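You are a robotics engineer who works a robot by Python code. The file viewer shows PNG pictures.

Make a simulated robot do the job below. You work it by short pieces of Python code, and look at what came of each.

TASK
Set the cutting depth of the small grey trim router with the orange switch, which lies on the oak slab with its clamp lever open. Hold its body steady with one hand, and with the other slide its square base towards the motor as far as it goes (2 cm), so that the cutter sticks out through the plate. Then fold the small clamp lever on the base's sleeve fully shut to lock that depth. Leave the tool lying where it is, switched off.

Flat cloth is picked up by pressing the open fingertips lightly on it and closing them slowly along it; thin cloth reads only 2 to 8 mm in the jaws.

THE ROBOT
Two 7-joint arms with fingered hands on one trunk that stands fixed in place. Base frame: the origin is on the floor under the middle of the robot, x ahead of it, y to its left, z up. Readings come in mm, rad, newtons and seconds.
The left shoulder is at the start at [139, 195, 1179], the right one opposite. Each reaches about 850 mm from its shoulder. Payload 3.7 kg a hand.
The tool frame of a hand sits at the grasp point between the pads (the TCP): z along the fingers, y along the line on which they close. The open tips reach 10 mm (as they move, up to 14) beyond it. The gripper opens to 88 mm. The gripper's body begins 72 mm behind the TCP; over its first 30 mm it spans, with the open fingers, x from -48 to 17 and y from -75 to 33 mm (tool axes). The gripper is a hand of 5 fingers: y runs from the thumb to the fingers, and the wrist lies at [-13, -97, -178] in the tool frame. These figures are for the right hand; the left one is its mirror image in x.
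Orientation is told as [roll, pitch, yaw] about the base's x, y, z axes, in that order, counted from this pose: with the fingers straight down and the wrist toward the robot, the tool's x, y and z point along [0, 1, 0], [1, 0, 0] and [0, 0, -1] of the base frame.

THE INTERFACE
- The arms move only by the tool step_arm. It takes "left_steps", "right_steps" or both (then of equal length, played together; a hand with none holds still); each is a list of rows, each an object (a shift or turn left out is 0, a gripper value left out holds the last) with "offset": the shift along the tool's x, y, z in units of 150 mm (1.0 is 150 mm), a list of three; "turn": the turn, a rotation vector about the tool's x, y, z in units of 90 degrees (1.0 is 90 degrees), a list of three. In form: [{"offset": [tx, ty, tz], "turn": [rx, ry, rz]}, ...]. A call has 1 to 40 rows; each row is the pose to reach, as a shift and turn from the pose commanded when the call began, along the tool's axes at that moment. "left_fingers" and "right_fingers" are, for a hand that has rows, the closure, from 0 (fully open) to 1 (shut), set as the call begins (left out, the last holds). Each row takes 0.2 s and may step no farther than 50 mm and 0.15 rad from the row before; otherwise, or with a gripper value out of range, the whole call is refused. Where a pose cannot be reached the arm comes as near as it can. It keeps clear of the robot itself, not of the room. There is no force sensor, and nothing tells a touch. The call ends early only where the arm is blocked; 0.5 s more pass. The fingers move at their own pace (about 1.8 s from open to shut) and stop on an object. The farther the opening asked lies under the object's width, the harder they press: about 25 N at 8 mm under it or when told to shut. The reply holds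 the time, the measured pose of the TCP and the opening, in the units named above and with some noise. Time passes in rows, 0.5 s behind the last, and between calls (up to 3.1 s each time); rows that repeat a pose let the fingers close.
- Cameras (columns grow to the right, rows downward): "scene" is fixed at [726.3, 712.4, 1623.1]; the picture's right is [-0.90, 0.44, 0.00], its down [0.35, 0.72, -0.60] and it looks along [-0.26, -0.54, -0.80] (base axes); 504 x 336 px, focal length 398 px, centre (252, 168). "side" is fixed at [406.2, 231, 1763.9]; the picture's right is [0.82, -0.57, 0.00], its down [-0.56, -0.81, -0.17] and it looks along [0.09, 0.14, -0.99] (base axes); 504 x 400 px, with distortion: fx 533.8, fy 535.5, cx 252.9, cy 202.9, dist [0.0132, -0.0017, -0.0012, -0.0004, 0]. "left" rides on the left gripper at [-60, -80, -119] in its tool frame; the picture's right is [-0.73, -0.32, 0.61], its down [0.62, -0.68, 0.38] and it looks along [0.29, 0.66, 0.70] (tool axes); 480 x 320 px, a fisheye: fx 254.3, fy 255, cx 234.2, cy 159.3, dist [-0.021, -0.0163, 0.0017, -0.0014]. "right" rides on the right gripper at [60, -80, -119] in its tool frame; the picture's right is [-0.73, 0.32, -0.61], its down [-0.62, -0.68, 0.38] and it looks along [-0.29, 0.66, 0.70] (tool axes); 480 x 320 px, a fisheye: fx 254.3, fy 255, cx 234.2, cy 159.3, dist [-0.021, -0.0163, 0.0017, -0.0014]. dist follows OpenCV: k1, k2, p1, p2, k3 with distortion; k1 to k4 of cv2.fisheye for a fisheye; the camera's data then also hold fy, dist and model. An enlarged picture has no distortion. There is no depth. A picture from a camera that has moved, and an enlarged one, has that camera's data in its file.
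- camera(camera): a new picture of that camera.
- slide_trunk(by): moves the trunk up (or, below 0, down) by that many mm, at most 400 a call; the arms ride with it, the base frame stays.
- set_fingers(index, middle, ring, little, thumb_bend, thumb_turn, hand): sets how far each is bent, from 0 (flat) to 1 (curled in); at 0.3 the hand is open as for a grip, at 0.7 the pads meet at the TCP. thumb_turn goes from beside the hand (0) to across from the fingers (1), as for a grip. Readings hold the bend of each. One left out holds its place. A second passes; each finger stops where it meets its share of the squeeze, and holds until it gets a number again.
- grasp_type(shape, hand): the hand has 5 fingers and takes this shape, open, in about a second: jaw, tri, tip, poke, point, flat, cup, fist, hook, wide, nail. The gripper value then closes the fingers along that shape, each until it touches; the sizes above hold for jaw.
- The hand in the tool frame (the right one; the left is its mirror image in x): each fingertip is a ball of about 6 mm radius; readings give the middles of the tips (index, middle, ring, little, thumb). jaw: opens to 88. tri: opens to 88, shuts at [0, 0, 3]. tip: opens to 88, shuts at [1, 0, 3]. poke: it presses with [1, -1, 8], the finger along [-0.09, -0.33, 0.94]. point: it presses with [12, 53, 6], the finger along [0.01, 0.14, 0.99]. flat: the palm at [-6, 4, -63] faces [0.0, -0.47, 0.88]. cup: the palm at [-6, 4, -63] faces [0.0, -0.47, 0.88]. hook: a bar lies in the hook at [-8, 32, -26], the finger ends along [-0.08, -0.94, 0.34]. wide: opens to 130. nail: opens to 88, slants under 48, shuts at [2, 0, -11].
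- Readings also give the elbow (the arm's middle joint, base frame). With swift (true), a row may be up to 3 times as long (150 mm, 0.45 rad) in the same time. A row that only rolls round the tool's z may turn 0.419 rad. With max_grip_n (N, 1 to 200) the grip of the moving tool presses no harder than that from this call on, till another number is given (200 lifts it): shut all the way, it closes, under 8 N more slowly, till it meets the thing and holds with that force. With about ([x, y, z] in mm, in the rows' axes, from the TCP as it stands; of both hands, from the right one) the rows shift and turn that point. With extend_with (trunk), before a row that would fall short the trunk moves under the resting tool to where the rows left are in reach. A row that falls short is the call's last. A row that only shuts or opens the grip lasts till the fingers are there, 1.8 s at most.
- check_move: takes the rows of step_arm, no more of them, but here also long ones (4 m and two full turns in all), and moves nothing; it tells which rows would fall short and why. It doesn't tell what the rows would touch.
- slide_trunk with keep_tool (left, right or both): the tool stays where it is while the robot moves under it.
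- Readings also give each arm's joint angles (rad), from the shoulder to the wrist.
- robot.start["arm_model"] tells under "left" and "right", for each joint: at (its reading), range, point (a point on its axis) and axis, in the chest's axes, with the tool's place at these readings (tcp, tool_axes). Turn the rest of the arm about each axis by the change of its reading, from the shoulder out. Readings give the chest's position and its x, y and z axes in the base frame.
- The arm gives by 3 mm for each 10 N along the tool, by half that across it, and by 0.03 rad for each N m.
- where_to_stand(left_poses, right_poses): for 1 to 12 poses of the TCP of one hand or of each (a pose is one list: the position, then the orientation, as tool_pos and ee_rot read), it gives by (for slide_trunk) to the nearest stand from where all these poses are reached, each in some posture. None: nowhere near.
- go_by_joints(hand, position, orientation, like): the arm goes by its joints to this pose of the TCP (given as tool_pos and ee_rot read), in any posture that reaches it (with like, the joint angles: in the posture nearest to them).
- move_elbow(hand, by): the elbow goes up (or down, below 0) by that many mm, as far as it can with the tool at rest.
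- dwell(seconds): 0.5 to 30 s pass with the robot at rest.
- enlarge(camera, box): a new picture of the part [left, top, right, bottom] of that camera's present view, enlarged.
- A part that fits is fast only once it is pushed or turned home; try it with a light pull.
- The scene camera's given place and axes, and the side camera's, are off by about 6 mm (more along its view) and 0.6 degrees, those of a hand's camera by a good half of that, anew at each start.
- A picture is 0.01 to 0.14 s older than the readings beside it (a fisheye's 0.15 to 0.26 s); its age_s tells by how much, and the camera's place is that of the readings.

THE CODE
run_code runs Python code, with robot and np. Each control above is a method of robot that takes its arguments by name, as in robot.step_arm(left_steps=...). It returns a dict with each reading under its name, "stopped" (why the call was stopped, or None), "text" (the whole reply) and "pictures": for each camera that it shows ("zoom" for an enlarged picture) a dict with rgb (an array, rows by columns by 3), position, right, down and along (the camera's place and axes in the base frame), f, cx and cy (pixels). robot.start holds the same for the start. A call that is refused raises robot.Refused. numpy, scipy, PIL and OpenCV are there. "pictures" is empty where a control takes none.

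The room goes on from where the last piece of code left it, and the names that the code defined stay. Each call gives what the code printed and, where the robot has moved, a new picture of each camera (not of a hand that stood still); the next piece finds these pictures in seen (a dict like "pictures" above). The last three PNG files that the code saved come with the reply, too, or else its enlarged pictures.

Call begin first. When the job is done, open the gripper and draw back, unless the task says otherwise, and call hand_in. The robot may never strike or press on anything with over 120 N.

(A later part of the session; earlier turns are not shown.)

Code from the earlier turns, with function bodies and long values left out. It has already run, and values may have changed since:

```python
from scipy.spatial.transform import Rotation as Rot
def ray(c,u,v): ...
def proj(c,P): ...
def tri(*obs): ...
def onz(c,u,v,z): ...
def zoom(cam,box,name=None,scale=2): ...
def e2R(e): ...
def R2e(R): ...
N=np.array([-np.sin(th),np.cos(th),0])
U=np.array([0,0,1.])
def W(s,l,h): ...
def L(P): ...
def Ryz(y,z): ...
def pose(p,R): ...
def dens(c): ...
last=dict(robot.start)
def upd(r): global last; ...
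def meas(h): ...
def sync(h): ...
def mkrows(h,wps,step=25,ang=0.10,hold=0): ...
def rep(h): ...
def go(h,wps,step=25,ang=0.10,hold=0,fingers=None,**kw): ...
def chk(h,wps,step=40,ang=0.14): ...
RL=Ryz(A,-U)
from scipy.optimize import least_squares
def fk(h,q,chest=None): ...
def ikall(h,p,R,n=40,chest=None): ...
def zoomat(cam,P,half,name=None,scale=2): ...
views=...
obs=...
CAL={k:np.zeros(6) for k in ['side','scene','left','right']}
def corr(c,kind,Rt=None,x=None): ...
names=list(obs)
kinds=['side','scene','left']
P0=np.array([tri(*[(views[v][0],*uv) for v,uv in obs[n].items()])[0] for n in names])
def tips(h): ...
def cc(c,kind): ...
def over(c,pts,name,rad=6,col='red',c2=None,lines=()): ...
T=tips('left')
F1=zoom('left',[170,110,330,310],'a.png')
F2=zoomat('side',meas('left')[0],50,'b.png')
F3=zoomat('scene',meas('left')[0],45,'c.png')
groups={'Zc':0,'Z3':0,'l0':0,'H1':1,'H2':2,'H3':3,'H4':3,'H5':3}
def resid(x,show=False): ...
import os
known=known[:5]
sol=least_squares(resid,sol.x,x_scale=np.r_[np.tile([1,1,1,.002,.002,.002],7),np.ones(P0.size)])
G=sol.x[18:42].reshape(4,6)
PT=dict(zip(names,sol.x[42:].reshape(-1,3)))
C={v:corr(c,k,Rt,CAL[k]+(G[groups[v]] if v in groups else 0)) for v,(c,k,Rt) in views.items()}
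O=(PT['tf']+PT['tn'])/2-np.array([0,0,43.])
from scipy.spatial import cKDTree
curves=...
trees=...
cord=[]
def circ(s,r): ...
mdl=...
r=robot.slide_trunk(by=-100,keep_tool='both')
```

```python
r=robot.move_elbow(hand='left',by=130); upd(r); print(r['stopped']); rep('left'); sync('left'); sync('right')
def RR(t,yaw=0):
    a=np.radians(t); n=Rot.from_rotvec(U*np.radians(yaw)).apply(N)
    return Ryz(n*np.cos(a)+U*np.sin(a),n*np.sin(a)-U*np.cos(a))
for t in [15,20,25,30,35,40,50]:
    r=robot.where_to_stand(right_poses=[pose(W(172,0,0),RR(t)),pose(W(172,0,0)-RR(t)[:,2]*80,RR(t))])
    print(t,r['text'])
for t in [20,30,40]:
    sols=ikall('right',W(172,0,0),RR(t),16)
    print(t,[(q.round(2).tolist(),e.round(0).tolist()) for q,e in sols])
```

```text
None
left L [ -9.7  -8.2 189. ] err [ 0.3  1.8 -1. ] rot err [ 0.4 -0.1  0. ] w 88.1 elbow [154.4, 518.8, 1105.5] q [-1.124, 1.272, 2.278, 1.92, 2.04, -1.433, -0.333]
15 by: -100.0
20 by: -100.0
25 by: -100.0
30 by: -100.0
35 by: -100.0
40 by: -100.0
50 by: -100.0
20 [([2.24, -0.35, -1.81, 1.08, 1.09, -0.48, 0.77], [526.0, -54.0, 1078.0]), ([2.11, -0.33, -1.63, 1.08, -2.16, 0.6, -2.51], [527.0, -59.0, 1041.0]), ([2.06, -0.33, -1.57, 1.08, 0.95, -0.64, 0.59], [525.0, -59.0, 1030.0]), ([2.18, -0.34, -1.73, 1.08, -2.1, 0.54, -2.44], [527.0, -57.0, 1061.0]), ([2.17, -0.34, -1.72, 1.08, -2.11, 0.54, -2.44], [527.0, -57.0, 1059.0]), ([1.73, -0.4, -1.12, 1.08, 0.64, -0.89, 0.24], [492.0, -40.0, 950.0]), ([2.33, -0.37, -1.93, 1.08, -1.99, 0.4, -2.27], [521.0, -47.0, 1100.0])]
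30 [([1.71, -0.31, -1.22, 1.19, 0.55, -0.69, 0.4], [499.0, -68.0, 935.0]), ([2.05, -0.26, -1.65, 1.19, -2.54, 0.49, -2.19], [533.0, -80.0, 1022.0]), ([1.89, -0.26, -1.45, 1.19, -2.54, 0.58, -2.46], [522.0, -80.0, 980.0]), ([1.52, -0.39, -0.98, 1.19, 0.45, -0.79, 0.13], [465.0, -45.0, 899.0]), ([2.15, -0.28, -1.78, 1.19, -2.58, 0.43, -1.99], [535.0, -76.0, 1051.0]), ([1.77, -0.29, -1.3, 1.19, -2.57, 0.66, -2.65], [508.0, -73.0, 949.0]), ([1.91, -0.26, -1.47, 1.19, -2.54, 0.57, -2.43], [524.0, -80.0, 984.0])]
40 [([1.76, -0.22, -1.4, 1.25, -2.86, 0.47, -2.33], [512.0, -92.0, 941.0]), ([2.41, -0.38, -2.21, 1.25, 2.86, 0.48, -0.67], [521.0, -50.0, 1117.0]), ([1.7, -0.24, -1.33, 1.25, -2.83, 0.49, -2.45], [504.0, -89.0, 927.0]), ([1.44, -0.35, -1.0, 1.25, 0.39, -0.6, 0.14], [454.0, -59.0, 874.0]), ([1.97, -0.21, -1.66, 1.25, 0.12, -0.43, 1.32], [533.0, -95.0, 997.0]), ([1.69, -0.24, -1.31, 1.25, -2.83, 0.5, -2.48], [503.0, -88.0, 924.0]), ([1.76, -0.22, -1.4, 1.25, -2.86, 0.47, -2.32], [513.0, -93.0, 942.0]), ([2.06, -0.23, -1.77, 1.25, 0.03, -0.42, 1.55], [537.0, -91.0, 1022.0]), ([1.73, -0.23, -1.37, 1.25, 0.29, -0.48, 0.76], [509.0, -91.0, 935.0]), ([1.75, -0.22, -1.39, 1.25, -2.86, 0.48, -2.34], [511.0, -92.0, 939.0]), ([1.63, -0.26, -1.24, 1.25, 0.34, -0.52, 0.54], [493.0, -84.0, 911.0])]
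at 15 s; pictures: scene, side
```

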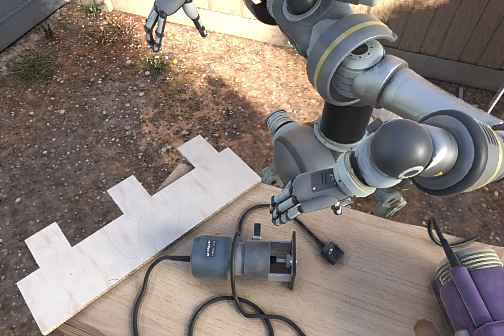

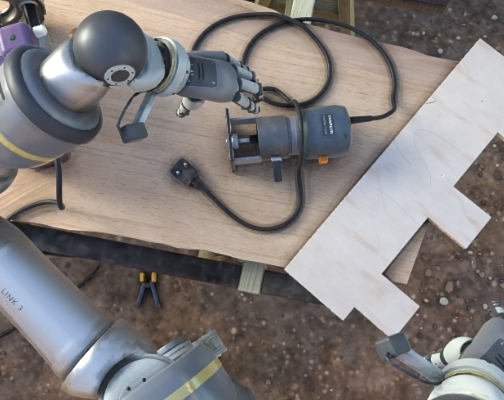

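```python
for t,yw in [(20,0),(30,0),(40,0),(30,10)]:
    R=RR(t,yw)
    print('tilt',t,yw)
    chk('right',[(W(172,-60,160),R),(W(172,0,0)-R[:,2]*90,R),(W(172,0,0),R)],step=50,ang=.15)
```

```text
tilt 20 0
12 every row is in reach
right fingertips at the last pose, as now bent (base frame): [[684.0, 421.0, 900.0], [697.0, 415.0, 899.0], [709.0, 408.0, 902.0], [717.0, 395.0, 916.0], [644.0, 336.0, 867.0]]
tilt 30 0
12 every row is in reach
right fingertips at the last pose, as now bent (base frame): [[683.0, 418.0, 908.0], [695.0, 412.0, 907.0], [707.0, 404.0, 910.0], [714.0, 390.0, 923.0], [646.0, 340.0, 859.0]]
tilt 40 0
13 every row is in reach
right fingertips at the last pose, as now bent (base frame): [[680.0, 414.0, 915.0], [693.0, 408.0, 915.0], [705.0, 400.0, 917.0], [710.0, 383.0, 928.0], [648.0, 344.0, 852.0]]
tilt 30 10
13 every row is in reach
right fingertips at the last pose, as now bent (base frame): [[675.0, 420.0, 908.0], [689.0, 417.0, 907.0], [702.0, 411.0, 910.0], [711.0, 398.0, 923.0], [653.0, 337.0, 859.0]]
at 15 s; pictures: scene, side
```

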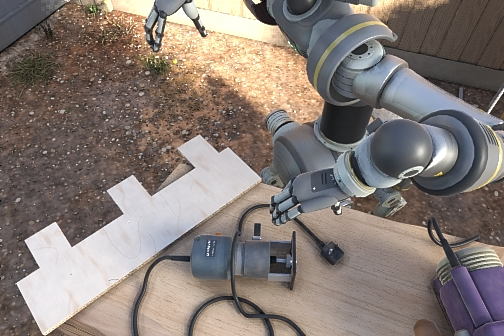

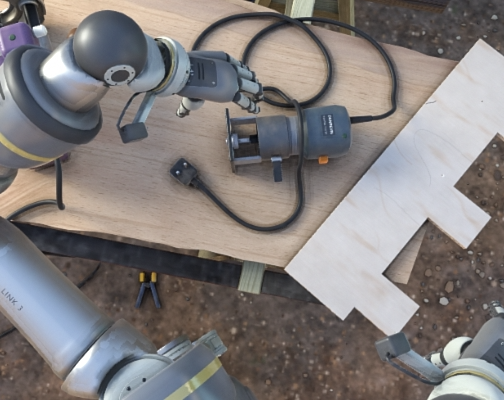

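```python
for t,yw in [(0,0),(10,0),(15,0)]:
    R=RR(t,yw)
    print('tilt',t,yw)
    chk('right',[(W(172,-60,160),R),(W(172,0,0)-R[:,2]*90,R),(W(172,0,0),R)],step=50,ang=.15)
def show(h,p,R,n=24):
    for q,e in sorted(ikall(h,p,R,n),key=lambda x:x[1][2]): print('  ',q.round(2),e.round(0),fk(h,q)[2][5].round(0))
print('plate'); show('left',W(0,-10,33),RL)
print('lever'); show('left',W(92,-65,15),RL)
chk('left',[(W(0,-10,33),RL),(W(24,-10,33),RL)])
```

```text
tilt 0 0
12 right hand would fall short: row 9, 10, 11, 12 (row 9: the arm would meet the robot's body; short by 33.0 mm and 0.0 rad; no clear posture reaches the last pose from here; it does with the tool turned by [0.227, -0.122, 0.0] rad about the base axes; with extend_with the robot looks for a place from which the rows are in reach)
right fingertips at the last pose, as now bent (base frame): [[685.0, 423.0, 883.0], [698.0, 417.0, 882.0], [710.0, 410.0, 885.0], [721.0, 402.0, 901.0], [642.0, 333.0, 884.0]]
tilt 10 0
12 right hand would fall short: row 12 (row 12: the arm would meet the robot's body; short by 33.0 mm and 0.0 rad; no clear posture reaches the last pose from here; it does with the tool turned by [0.244, 0.07, 0.035] rad about the base axes; with extend_with the robot looks for a place from which the rows are in reach)
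right fingertips at the last pose, as now bent (base frame): [[685.0, 422.0, 891.0], [698.0, 417.0, 891.0], [710.0, 410.0, 894.0], [719.0, 399.0, 909.0], [643.0, 334.0, 875.0]]
tilt 15 0
12 every row is in reach
right fingertips at the last pose, as now bent (base frame): [[685.0, 422.0, 896.0], [698.0, 416.0, 895.0], [709.0, 409.0, 898.0], [718.0, 397.0, 913.0], [643.0, 335.0, 871.0]]
plate
   [ 0.02  1.08  1.05  2.08 -1.52  1.47  2.77] [157. 500. 954.] [ 431.  509. 1096.]
   [-0.05  1.09  1.08  2.08  1.64 -1.43 -0.37] [152. 503. 964.] [ 431.  509. 1096.]
   [-0.27  1.14  1.21  2.08 -1.44  1.32  2.76] [140. 509. 994.] [ 431.  509. 1096.]
   [-0.8   1.18  1.55  2.08  1.83 -1.1  -0.43] [ 125.  514. 1058.] [ 431.  509. 1096.]
   [-0.86  1.18  1.59  2.08 -1.29  1.07  2.7 ] [ 124.  514. 1065.] [ 431.  509. 1096.]
   [-1.14  1.17  1.78  2.08 -1.21  0.96  2.66] [ 123.  512. 1100.] [ 431.  509. 1096.]
   [-1.15  1.17  1.79  2.08 -1.2   0.96  2.66] [ 123.  512. 1101.] [ 431.  509. 1096.]
   [-1.15  1.17  1.79  2.08  1.94 -0.96 -0.49] [ 123.  512. 1101.] [ 431.  509. 1096.]
   [ 2.39  0.01  1.62  2.08 -1.35 -1.97 -2.51] [ 550.  227. 1133.] [ 431.  509. 1096.]
   [ 1.2   2.16 -0.93  2.08  2.42 -0.6  -0.84] [ 150.  486. 1220.] [ 431.  509. 1096.]
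   [ 0.52  2.56 -0.86  2.08  0.71  0.59  1.06] [ 272.  396. 1335.] [ 431.  509. 1096.]
lever
   [ 0.7   0.85  0.48  2.2  -1.87  1.73  3.  ] [263. 455. 867.] [ 486.  417. 1078.]
   [ 1.27  1.83 -0.76  2.2   1.72 -0.72 -0.07] [ 202.  522. 1138.] [ 486.  417. 1078.]
   [ 0.93  1.98 -0.54  2.2  -1.28  0.53  3.  ] [ 214.  507. 1192.] [ 486.  417. 1078.]
   [ 0.82  2.06 -0.5   2.2  -1.17  0.43  2.93] [ 223.  496. 1219.] [ 486.  417. 1078.]
   [ 0.58  2.31 -0.48  2.2  -0.34  0.21  2.2 ] [ 260.  449. 1286.] [ 486.  417. 1078.]
   [ 0.51  2.42 -0.5   2.2  -2.82 -0.21 -1.57] [ 280.  426. 1307.] [ 486.  417. 1078.]
5 every row is in reach
left fingertips at the last pose, as now bent (base frame): [[572.0, 411.0, 916.0], [580.0, 422.0, 915.0], [586.0, 435.0, 917.0], [591.0, 447.0, 933.0], [487.0, 462.0, 917.0]]
at 15 s; pictures: scene, side
```

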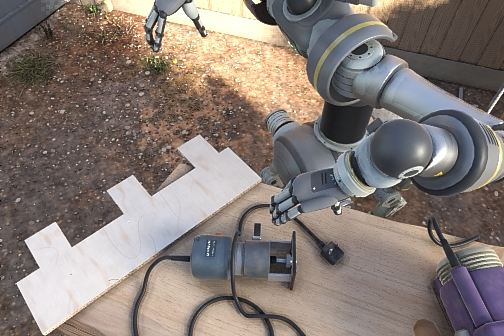

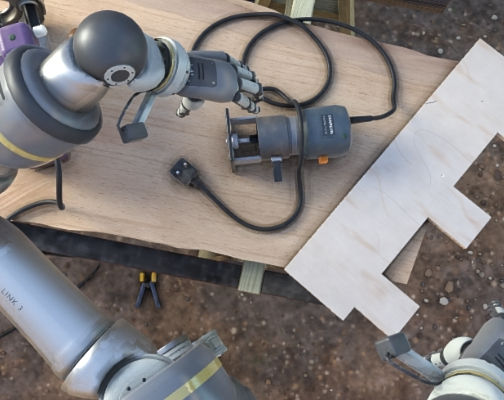

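```python
RH=RR(25)
go('right',[(W(172,-60,160),RH)],step=30,ang=.1)
r=robot.grasp_type(shape='wide',hand='right'); upd(r); print(r['text'])
```

```text
right L [171.5 -61.7 159.1] err [-0.5 -1.7 -0.9] rot err [ 0.1 -0.1  0.1] w 87.6 elbow [548.4, -132.9, 1138.9] q [2.416, -0.101, -1.511, 1.471, -2.07, 0.735, -2.323]
time_s: 18.4
left_tool_pos: [503.4, 456.7, 1074.2]
left_ee_rot: [0.004, 0.002, -0.501]
left_width: 88.1
left_shape: jaw
left_bend: [0.3, 0.3, 0.3, 0.3, 0.3, 0.97]
left_fingertips: [[-4.9, 48.5, 2.0], [9.1, 51.0, 3.3], [23.0, 50.7, -0.4], [36.1, 47.8, -16.3], [0.2, -49.8, 1.3]]
left_joint angles: [-1.141, 1.267, 2.293, 1.92, 2.049, -1.429, -0.335]
left_elbow: [151.1, 519.7, 1108.8]
right_tool_pos: [636.3, 323.9, 1043.7]
right_ee_rot: [0.002, -0.44, 1.069]
right_width: 127.4
right_shape: wide
right_bend: [0.14, 0.16, 0.14, 0.04, 0.0, 1.0]
right_fingertips: [[5.5, 69.4, -11.4], [-9.0, 69.8, -9.9], [-22.1, 68.9, -13.5], [-37.8, 62.6, -27.6], [-2.1, -70.0, -12.0]]
right_joint angles: [2.414, -0.099, -1.511, 1.475, -2.073, 0.737, -2.32]
right_elbow: [548.4, -132.9, 1138.9]
trunk travel left (down, up): [-100.0, 316.0]
chest position: [209.1, -0.0, 1083.6]
chest axes: [[0.804, 0.0, -0.5947], [0.0, 1.0, 0.0], [0.5947, 0.0, 0.804]]
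at 18 s; pictures: scene, right, side
```

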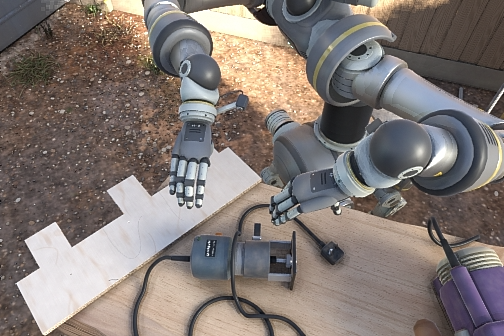

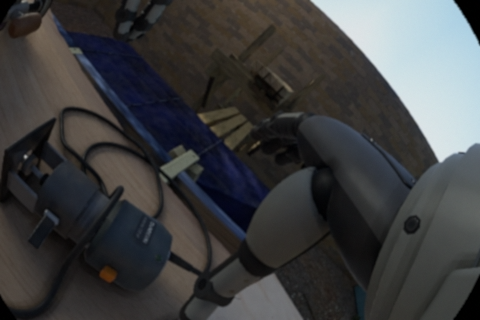

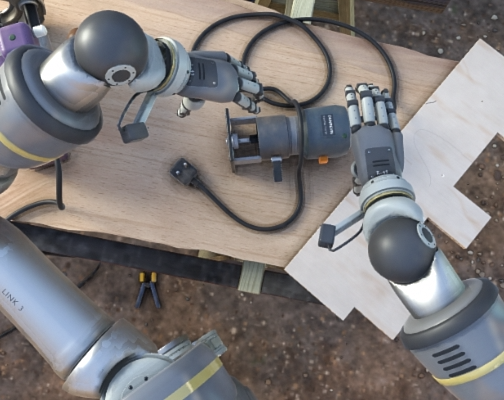

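```python
K1=zoom('right',[10,150,190,310],'a.png'); K1R=meas('right')[1]
go('right',[(W(176,-20,95),RH)],step=20)
robot.dwell(seconds=.5)
K2=zoomat('right',W(165,-20,10),75,'b.png')
K3=zoom('side',[290,95,370,175],'c.png')
```

```text
right L [175.  -20.8  96.5] err [-1.  -0.8  1.5] rot err [ 0.   0.1 -0.1] w 129.7 elbow [540.9, -97.3, 1101.0] q [2.304, -0.211, -1.588, 1.292, -2.145, 0.632, -2.353]
at 20 s; pictures: scene, right, side, a.png, b.png, c.png
```

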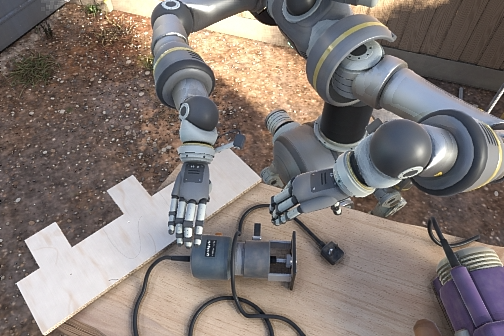

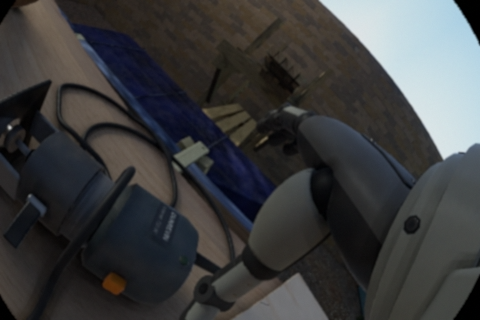

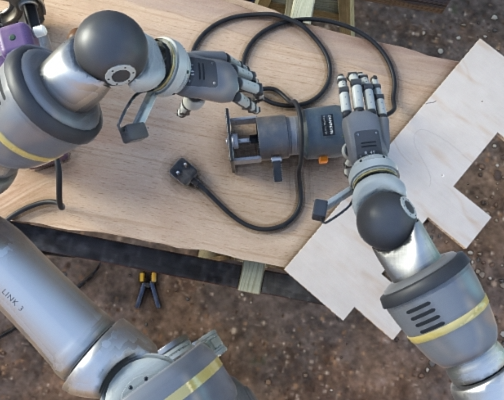

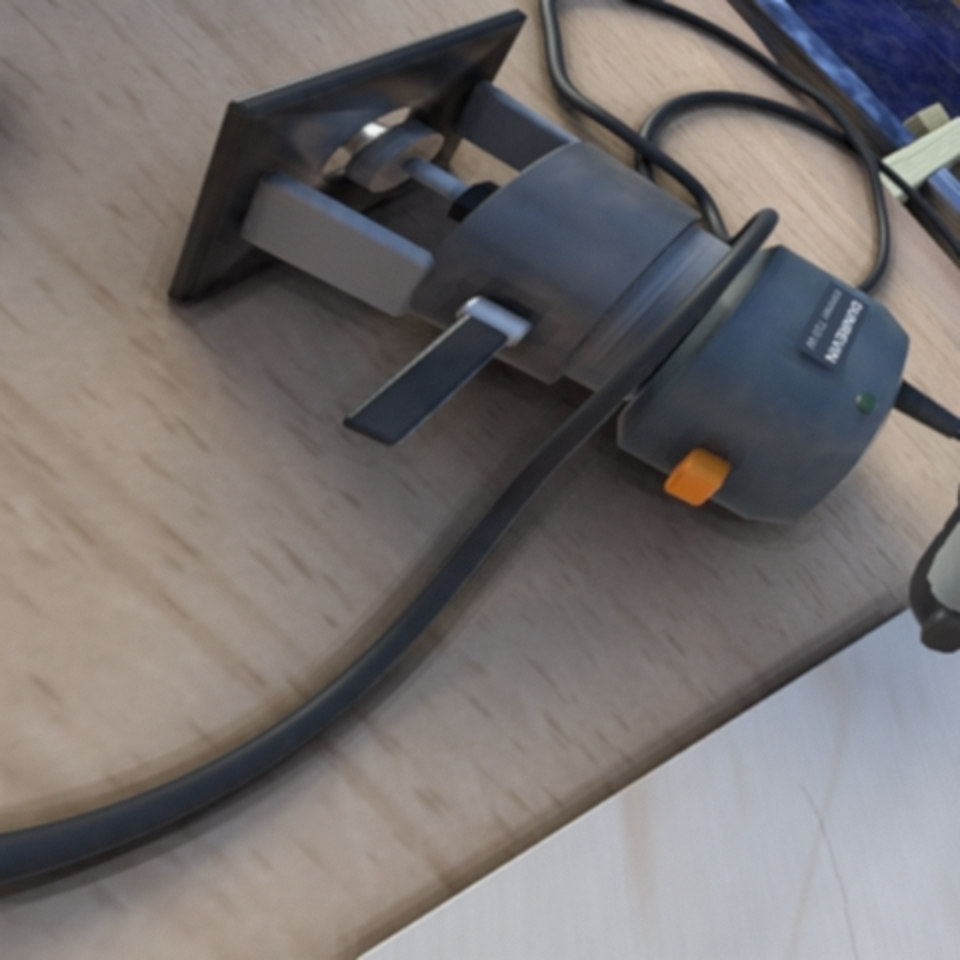

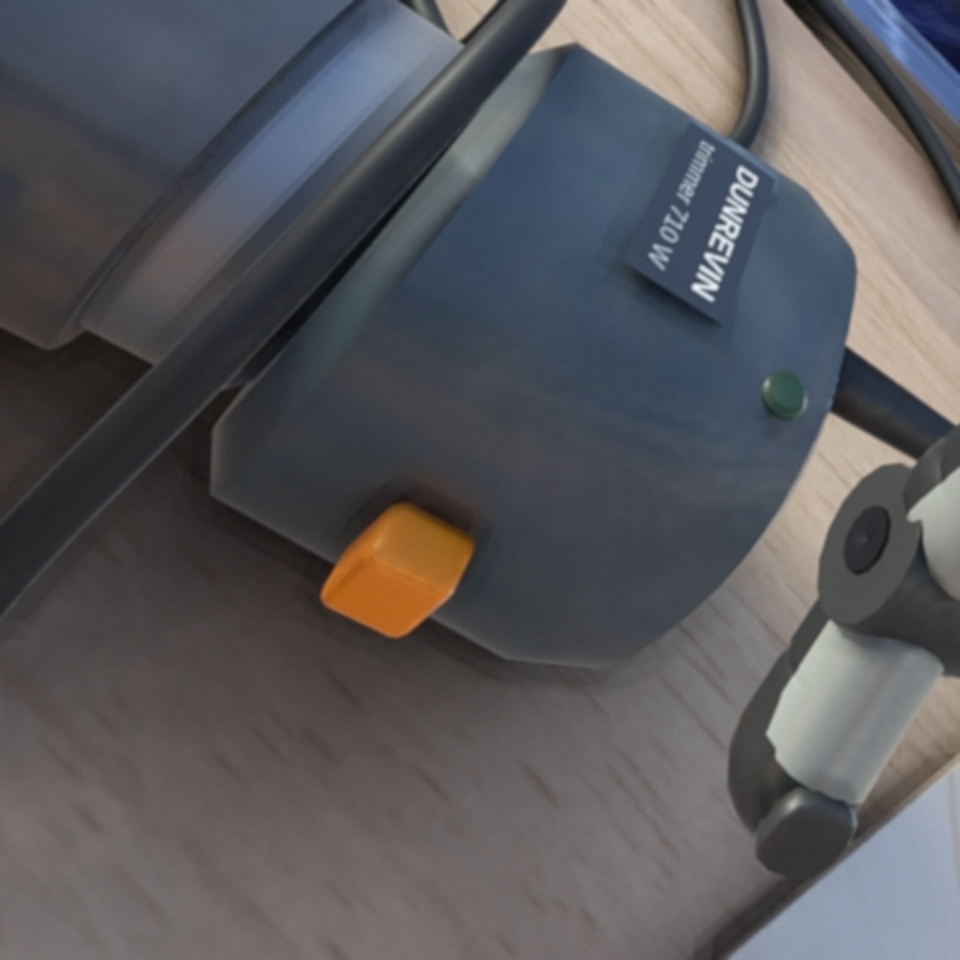

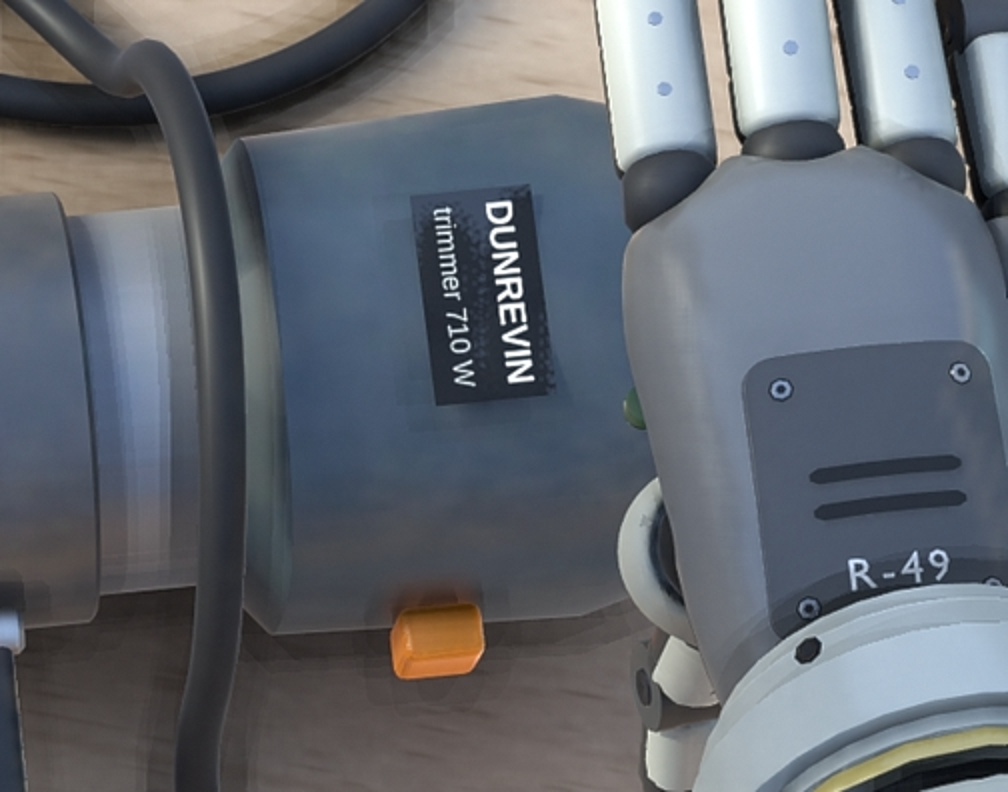

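```python
views.update(K1=(K1,'right',RH),K2=(K2,'right',RH),K3=(K3,'side',None))
for n,uv in dict(tf=(518,17),tn=(238,105),lp=(345,422),lm=(391,443),hp=(466,308),hm=(524,334),led=(865,403),bn=(178,297)).items(): obs[n]['K1']=uv
obs['led']['K2']=(785,395)
obs['lab1']=dict(K2=(692,122),K3=(411,196),Zb=(93,353))
obs['lab3']=dict(K2=(718,322),K3=(548,395),Zb=(22,206))
obs['lab4']=dict(K2=(625,262),K3=(437,404),Zb=(107,209))
obs['swa']=dict(K2=(368,555),K3=(397,650),Zb=(151,152))
obs['swb']=dict(K2=(445,592),K3=(483,645),Zb=(98,150))
groups.update(K1=4,K2=5)
kinds=['side','scene','left','right']
def BA():
    global PT,C,G
    names=list(obs); ng=max(groups.values())+1
    P0=np.array([tri(*[(views[v][0],*uv) for v,uv in obs[n].items()])[0] for n in names])
    def cams(x):
        cs={k:x[6*i:6*i+6] for i,k in enumerate(kinds)}; g=x[24:24+6*ng].reshape(ng,6)
        return cs,g,{v:corr(c,k,Rt,cs[k]+(g[groups[v]] if v in groups else 0)) for v,(c,k,Rt) in views.items()}
    def resid(x,show=False):
        cs,g,C=cams(x); P=x[24+6*ng:].reshape(-1,3); r=[]
        for n,p in zip(names,P):
            for v,uv in obs[n].items():
                o,d=ray(C[v],*uv); e=np.cross(p-o,d); r+=list(e/.8)
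                if show and np.linalg.norm(e)>1.5: print(n,v,np.linalg.norm(e).round(1))
        for v,p,uv in known:
            o,d=ray(C[v],*uv); e=np.cross(p-o,d); r+=list(e/1.5)
            if show: print('known',v,np.linalg.norm(e).round(1))
        for k in kinds:
            s=.55 if k in('left','right') else 1
            r+=list(cs[k][:3]/(4.5*s))+list(cs[k][3:]/(0.007*s))
        r+=list((g[:,:3]/.7).ravel())+list((g[:,3:]/.003).ravel())
        return np.array(r)
    sol=least_squares(resid,np.r_[np.zeros(24+6*ng),P0.ravel()],x_scale=np.r_[np.tile([1,1,1,.002,.002,.002],4+ng),np.ones(P0.size)],max_nfev=8)
    resid(sol.x,True); cs,G,C=cams(sol.x)
    for k in kinds: CAL[k]=cs[k]; print(k,CAL[k][:3].round(1),np.degrees(CAL[k][3:]).round(2))
    PT=dict(zip(names,sol.x[24+6*ng:].reshape(-1,3)))
    for n in names: print(n,L(PT[n]))
BA()
for uv in [(275,633),(578,617),(243,140),(555,96)]: print(uv,L(onz(C['K3'],*uv,O[2]+(-5 if uv[1]>300 else 5))))
T=tips('right'); print([L(t) for t in T])
over(C['K2'],T,'a.png')
z=zoomat('scene',meas('right')[0],45,'b.png'); over(cc(z,'scene'),T,'b.png')
```

```text
board sc 1.7
known F1 1.0
known F1 1.5
known F2 2.0
known F2 2.2
known F3 2.3
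side [ 0.7  2.3 -4.6] [-0.23  0.18  0.13]
scene [1.2 7.  4.5] [ 0.22 -0.05  0.54]
left [1.8 0.1 0.9] [-0.05  0.09  0.05]
right [ 0.4  3.1 -3. ] [-0.19  0.09  0.05]
tf [-0.1 43.5 40.7]
tn [  0.2 -43.7  41.6]
lp [ 67.4 -77.1   4.5]
lm [ 79.9 -77.1   4.3]
hp [ 65.3 -40.8  10. ]
hm [ 81.9 -40.5   9.9]
led [186.1 -19.4  36.7]
board [  70.9 -221.4  -39.4]
bit [-6.8  1.1 -2.8]
bf [ -0.   44.9 -39.6]
bn [  0.2 -43.4 -45.9]
sw [153.2 -46.9  -2.8]
lab1 [150.8  18.3  40.1]
lab3 [169.8 -17.   39.6]
lab4 [151.1 -17.2  40.1]
swa [145.9 -50.    5.3]
swb [159.1 -50.    5. ]
(275, 633) [126.3 -41.9  -5. ]
(578, 617) [178.  -44.2  -5. ]
(243, 140) [129.6  42.2   5. ]
(555, 96) [183.7  44.7   5. ]
[array([170.4,  36.8, 137.6]), array([184. ,  38.7, 137.1]), array([197.8,  37.3, 139.2]), array([214.3,  25.9, 153.4]), array([175.1, -91.3,  77.8])]
at 20 s; pictures: a.png, b.png
```

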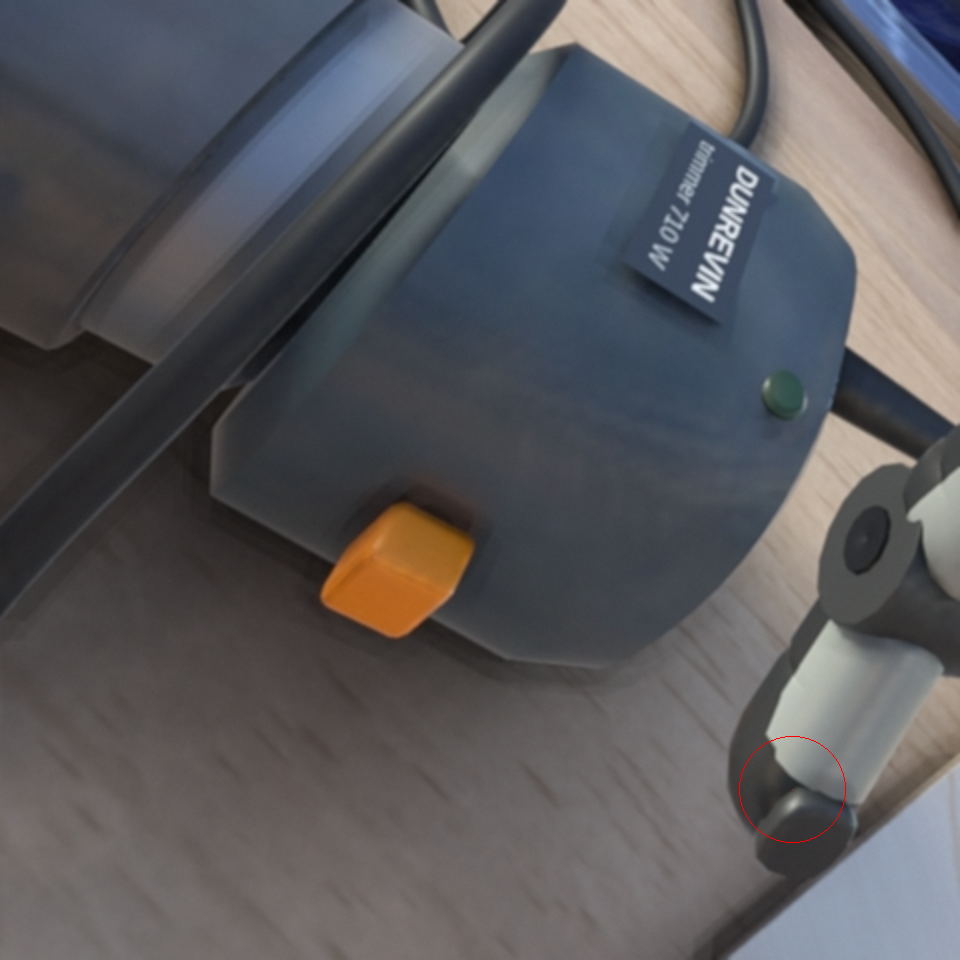

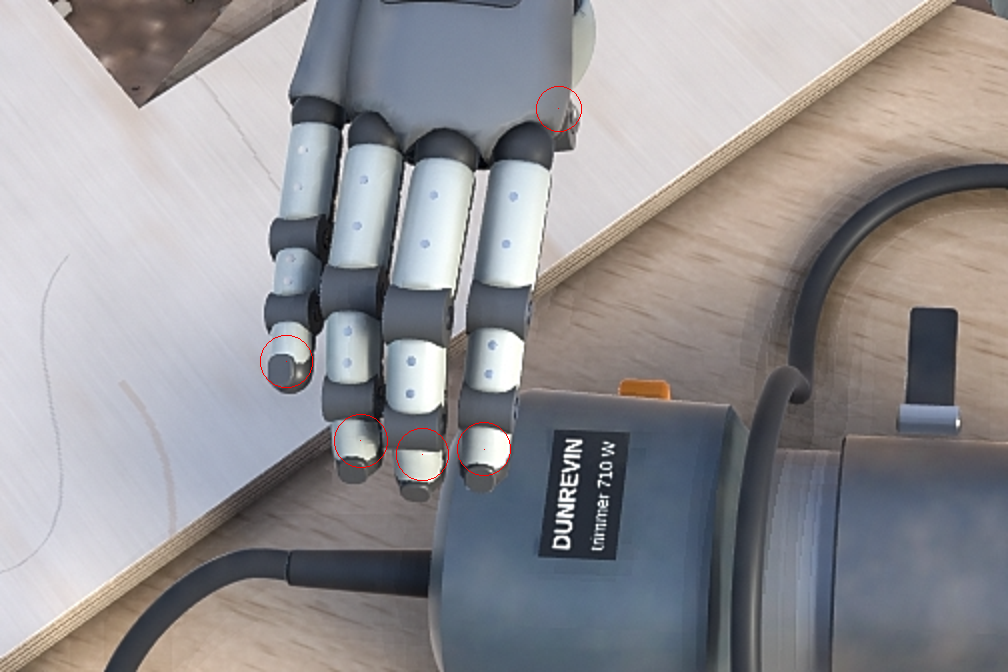

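```python
RH=RR(22,10)
PG=W(166.5,0,-2)+RH[:,2]*3
chk('right',[(PG-RH[:,2]*90,RH),(PG,RH)])
go('right',[(PG-RH[:,2]*90,RH),(PG-RH[:,2]*35,RH)],step=12)
print([L(t) for t in tips('right')])
z=zoomat('right',W(160,-30,10),85,'a.png')
z=zoomat('scene',W(165,0,20),45,'b.png')
```

```text
5 every row is in reach
right fingertips at the last pose, as now bent (base frame): [[676.0, 440.0, 918.0], [690.0, 437.0, 917.0], [703.0, 431.0, 920.0], [714.0, 415.0, 934.0], [639.0, 314.0, 866.0]]
right L [168.8 -12.   27.4] err [ 0.2 -0.2 -0.3] rot err [ 0.1 -0.1  0.3] w 129.7 elbow [538.7, -78.9, 1064.2] q [2.196, -0.262, -1.66, 1.136, -1.826, 0.476, -2.817]
[array([153.5,  45.8,  65.5]), array([166.5,  50. ,  65. ]), array([180.4,  51.2,  67.2]), array([198.5,  43.6,  82. ]), array([181.7, -82.2,  12.3])]
at 22 s; pictures: scene, right, side, a.png, b.png
```

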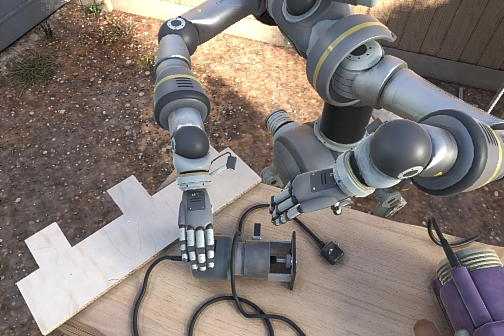

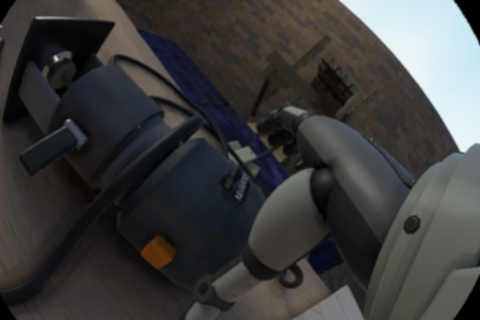

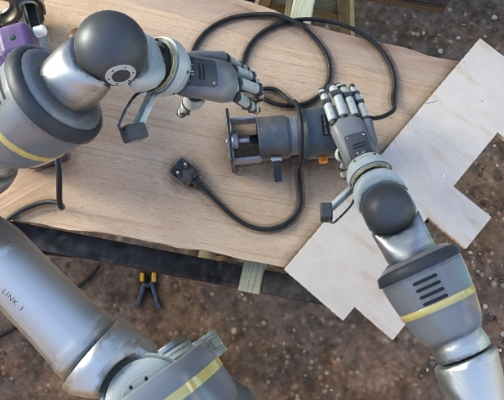

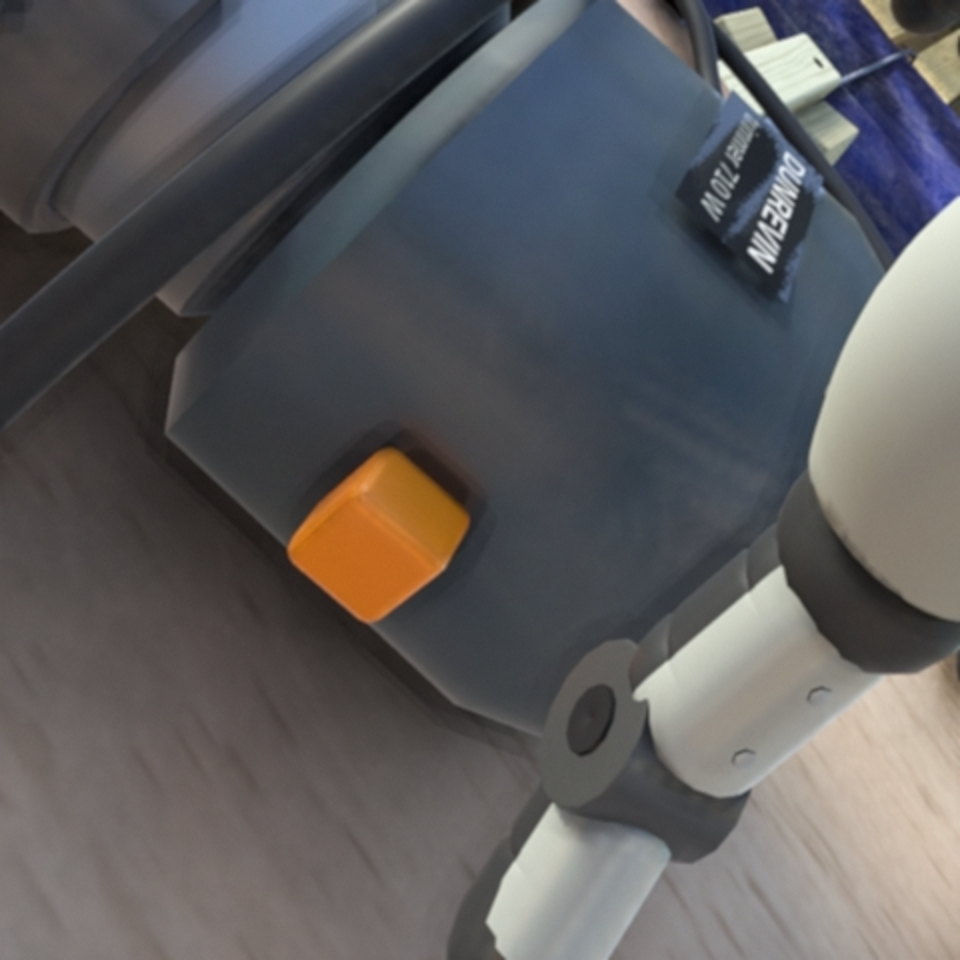

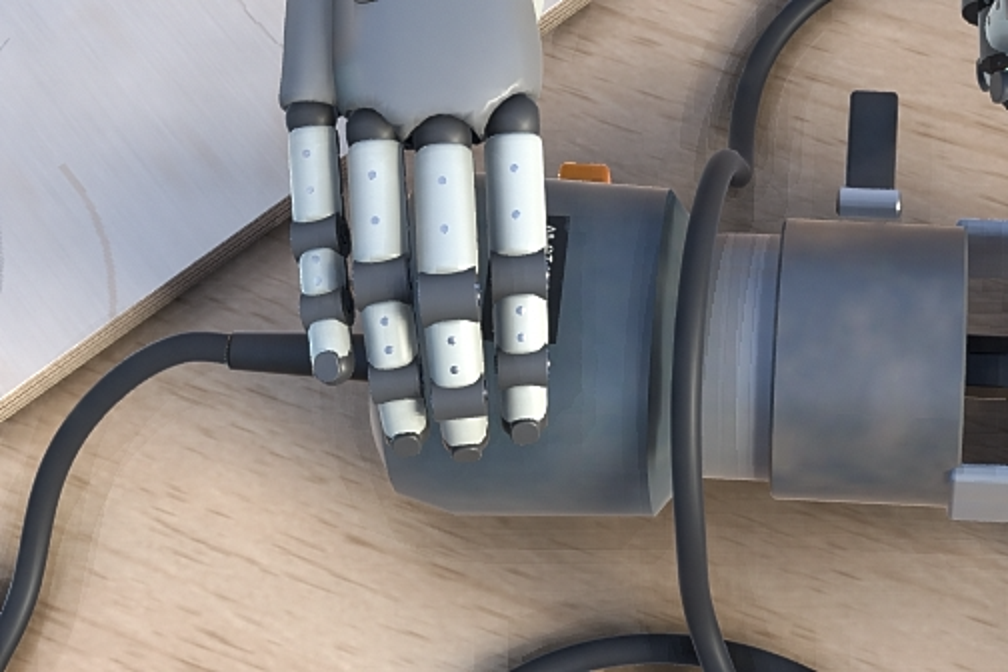

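```python
PG=W(168.5,0,-2)+RH[:,2]*3
go('right',[(PG,RH)],step=8)
go('right',[(PG,RH)],fingers=0.2,hold=3)
print([L(t) for t in tips('right')], last['right_bend'])
z=zoom('right',[130,170,300,320],'a.png')
z=zoomat('side',W(160,-30,0),35,'b.png')
```

```text
right L [167.5   0.7  -6.7] err [-0.8 -0.4 -1.9] rot err [ 0.1 -0.1  0.3] w 129.7 elbow [526.7, -63.6, 1044.9] q [2.128, -0.316, -1.684, 1.031, -1.801, 0.435, -2.899]
right L [167.4   0.9  -6.3] err [-0.9 -0.2 -1.5] rot err [ 0.1 -0.1  0.3] w 104.2 elbow [526.7, -63.6, 1044.9] q [2.128, -0.316, -1.684, 1.03, -1.801, 0.435, -2.899]
[array([153.4,  50.6,  17.3]), array([167.1,  55.4,  15.5]), array([181.1,  57.7,  19.9]), array([193.6,  47.1,  31.8]), array([176.6, -53.4, -25.8])] [0.26, 0.25, 0.23, 0.22, 0.0, 0.99]
at 25 s; pictures: scene, right, side, a.png, b.png
```

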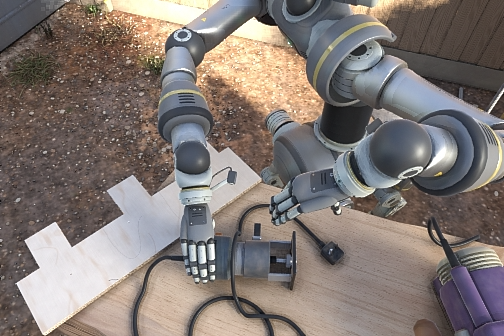

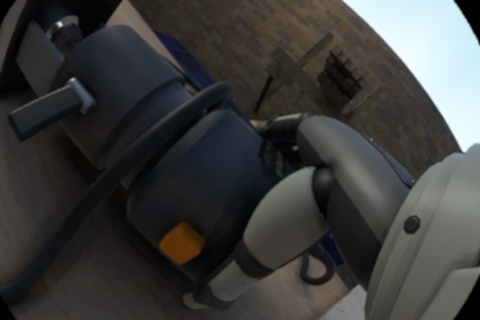

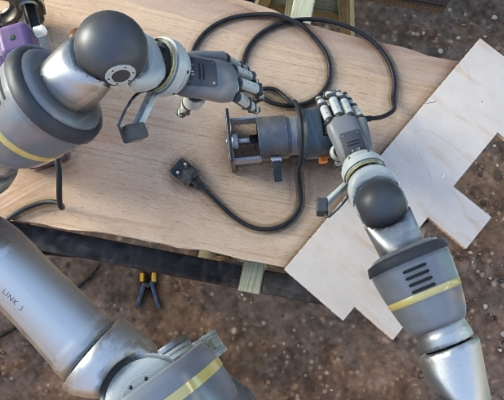

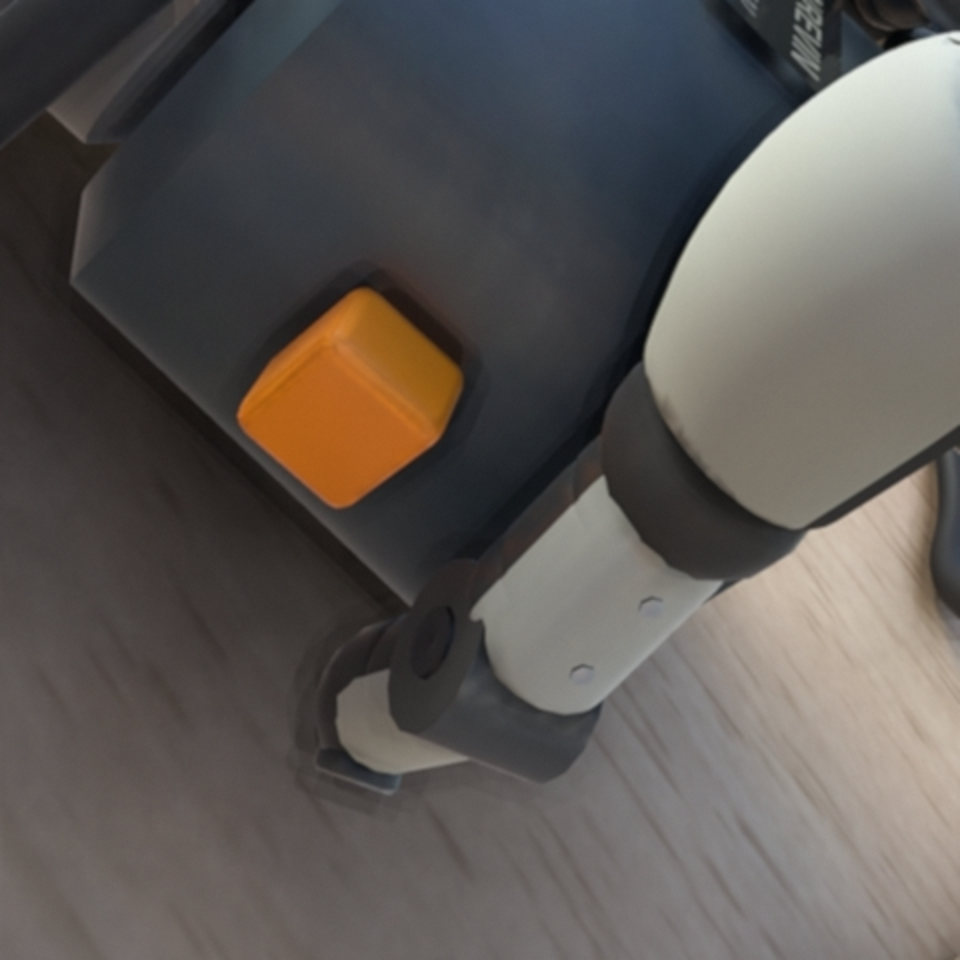

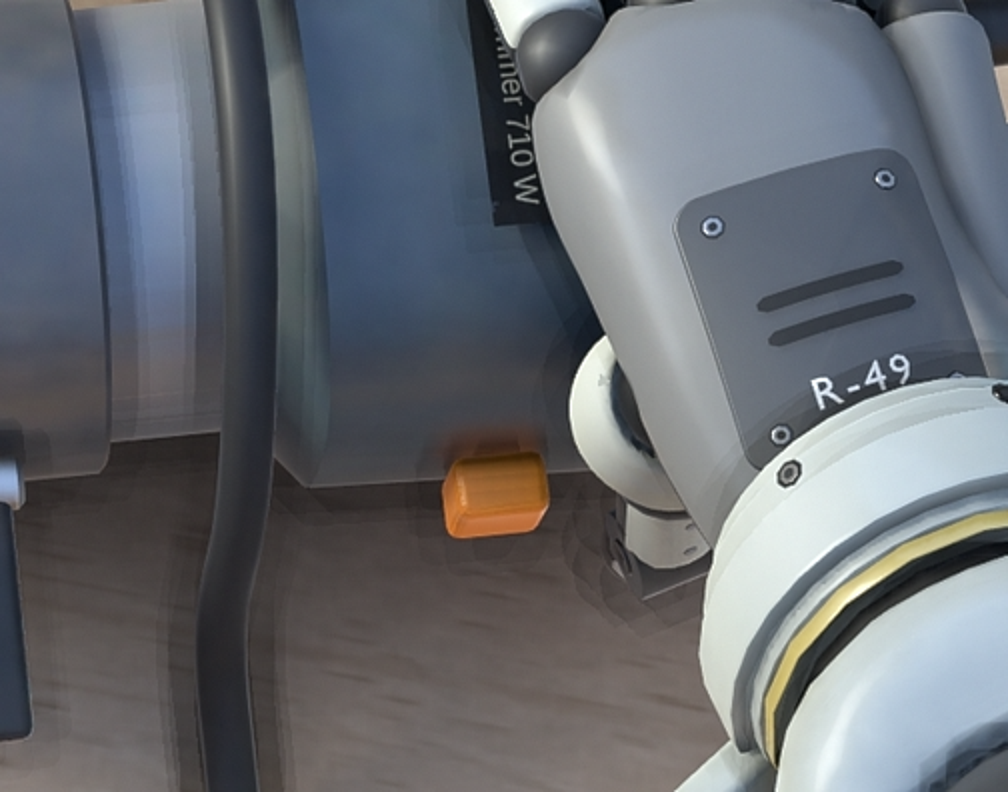

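```python
B0=zoom('side',[215,90,365,200]); B0s=zoom('scene',[180,205,310,305])
go('right',[(PG,RH)],fingers=1.0,hold=6,max_grip_n=7)
print([L(t) for t in tips('right')], last['right_bend'])
go('right',[(PG,RH)],fingers=1.0,hold=4,max_grip_n=25)
print([L(t) for t in tips('right')], last['right_bend'])
z=zoom('right',[130,170,300,320],'a.png')
z=zoom('side',[215,90,365,200],'b.png')
z=zoom('scene',[180,205,310,305],'c.png')
```

```text
right L [166.    2.6  -2.6] err [-2.3  1.5  2.2] rot err [-0.  -0.1  0.1] w 87.9 elbow [528.2, -59.5, 1045.3] q [2.133, -0.319, -1.681, 1.026, -1.791, 0.442, -2.904]
[array([152.4,  50.6,  15.9]), array([168.2,  43.6,  10.3]), array([182.7,  43.1,  12.1]), array([194.9,  45.2,  28.8]), array([173.5, -44.6, -22.6])] [0.27, 0.37, 0.4, 0.33, 0.38, 0.97]
right L [167.7   0.2  -2.1] err [-0.6 -0.9  2.7] rot err [-0.3  0.3  0.2] w 78.0 elbow [533.4, -60.1, 1046.1] q [2.136, -0.319, -1.679, 1.026, -1.784, 0.45, -2.906]
[array([154.3,  47.1,  15.6]), array([170. ,  40.3,   9.3]), array([184.3,  40.9,  12.3]), array([196.6,  39.5,  24.1]), array([174.9, -46.4, -21.4])] [0.28, 0.38, 0.4, 0.4, 0.35, 0.97]
at 28 s; pictures: scene, right, side, a.png, b.png, c.png
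```

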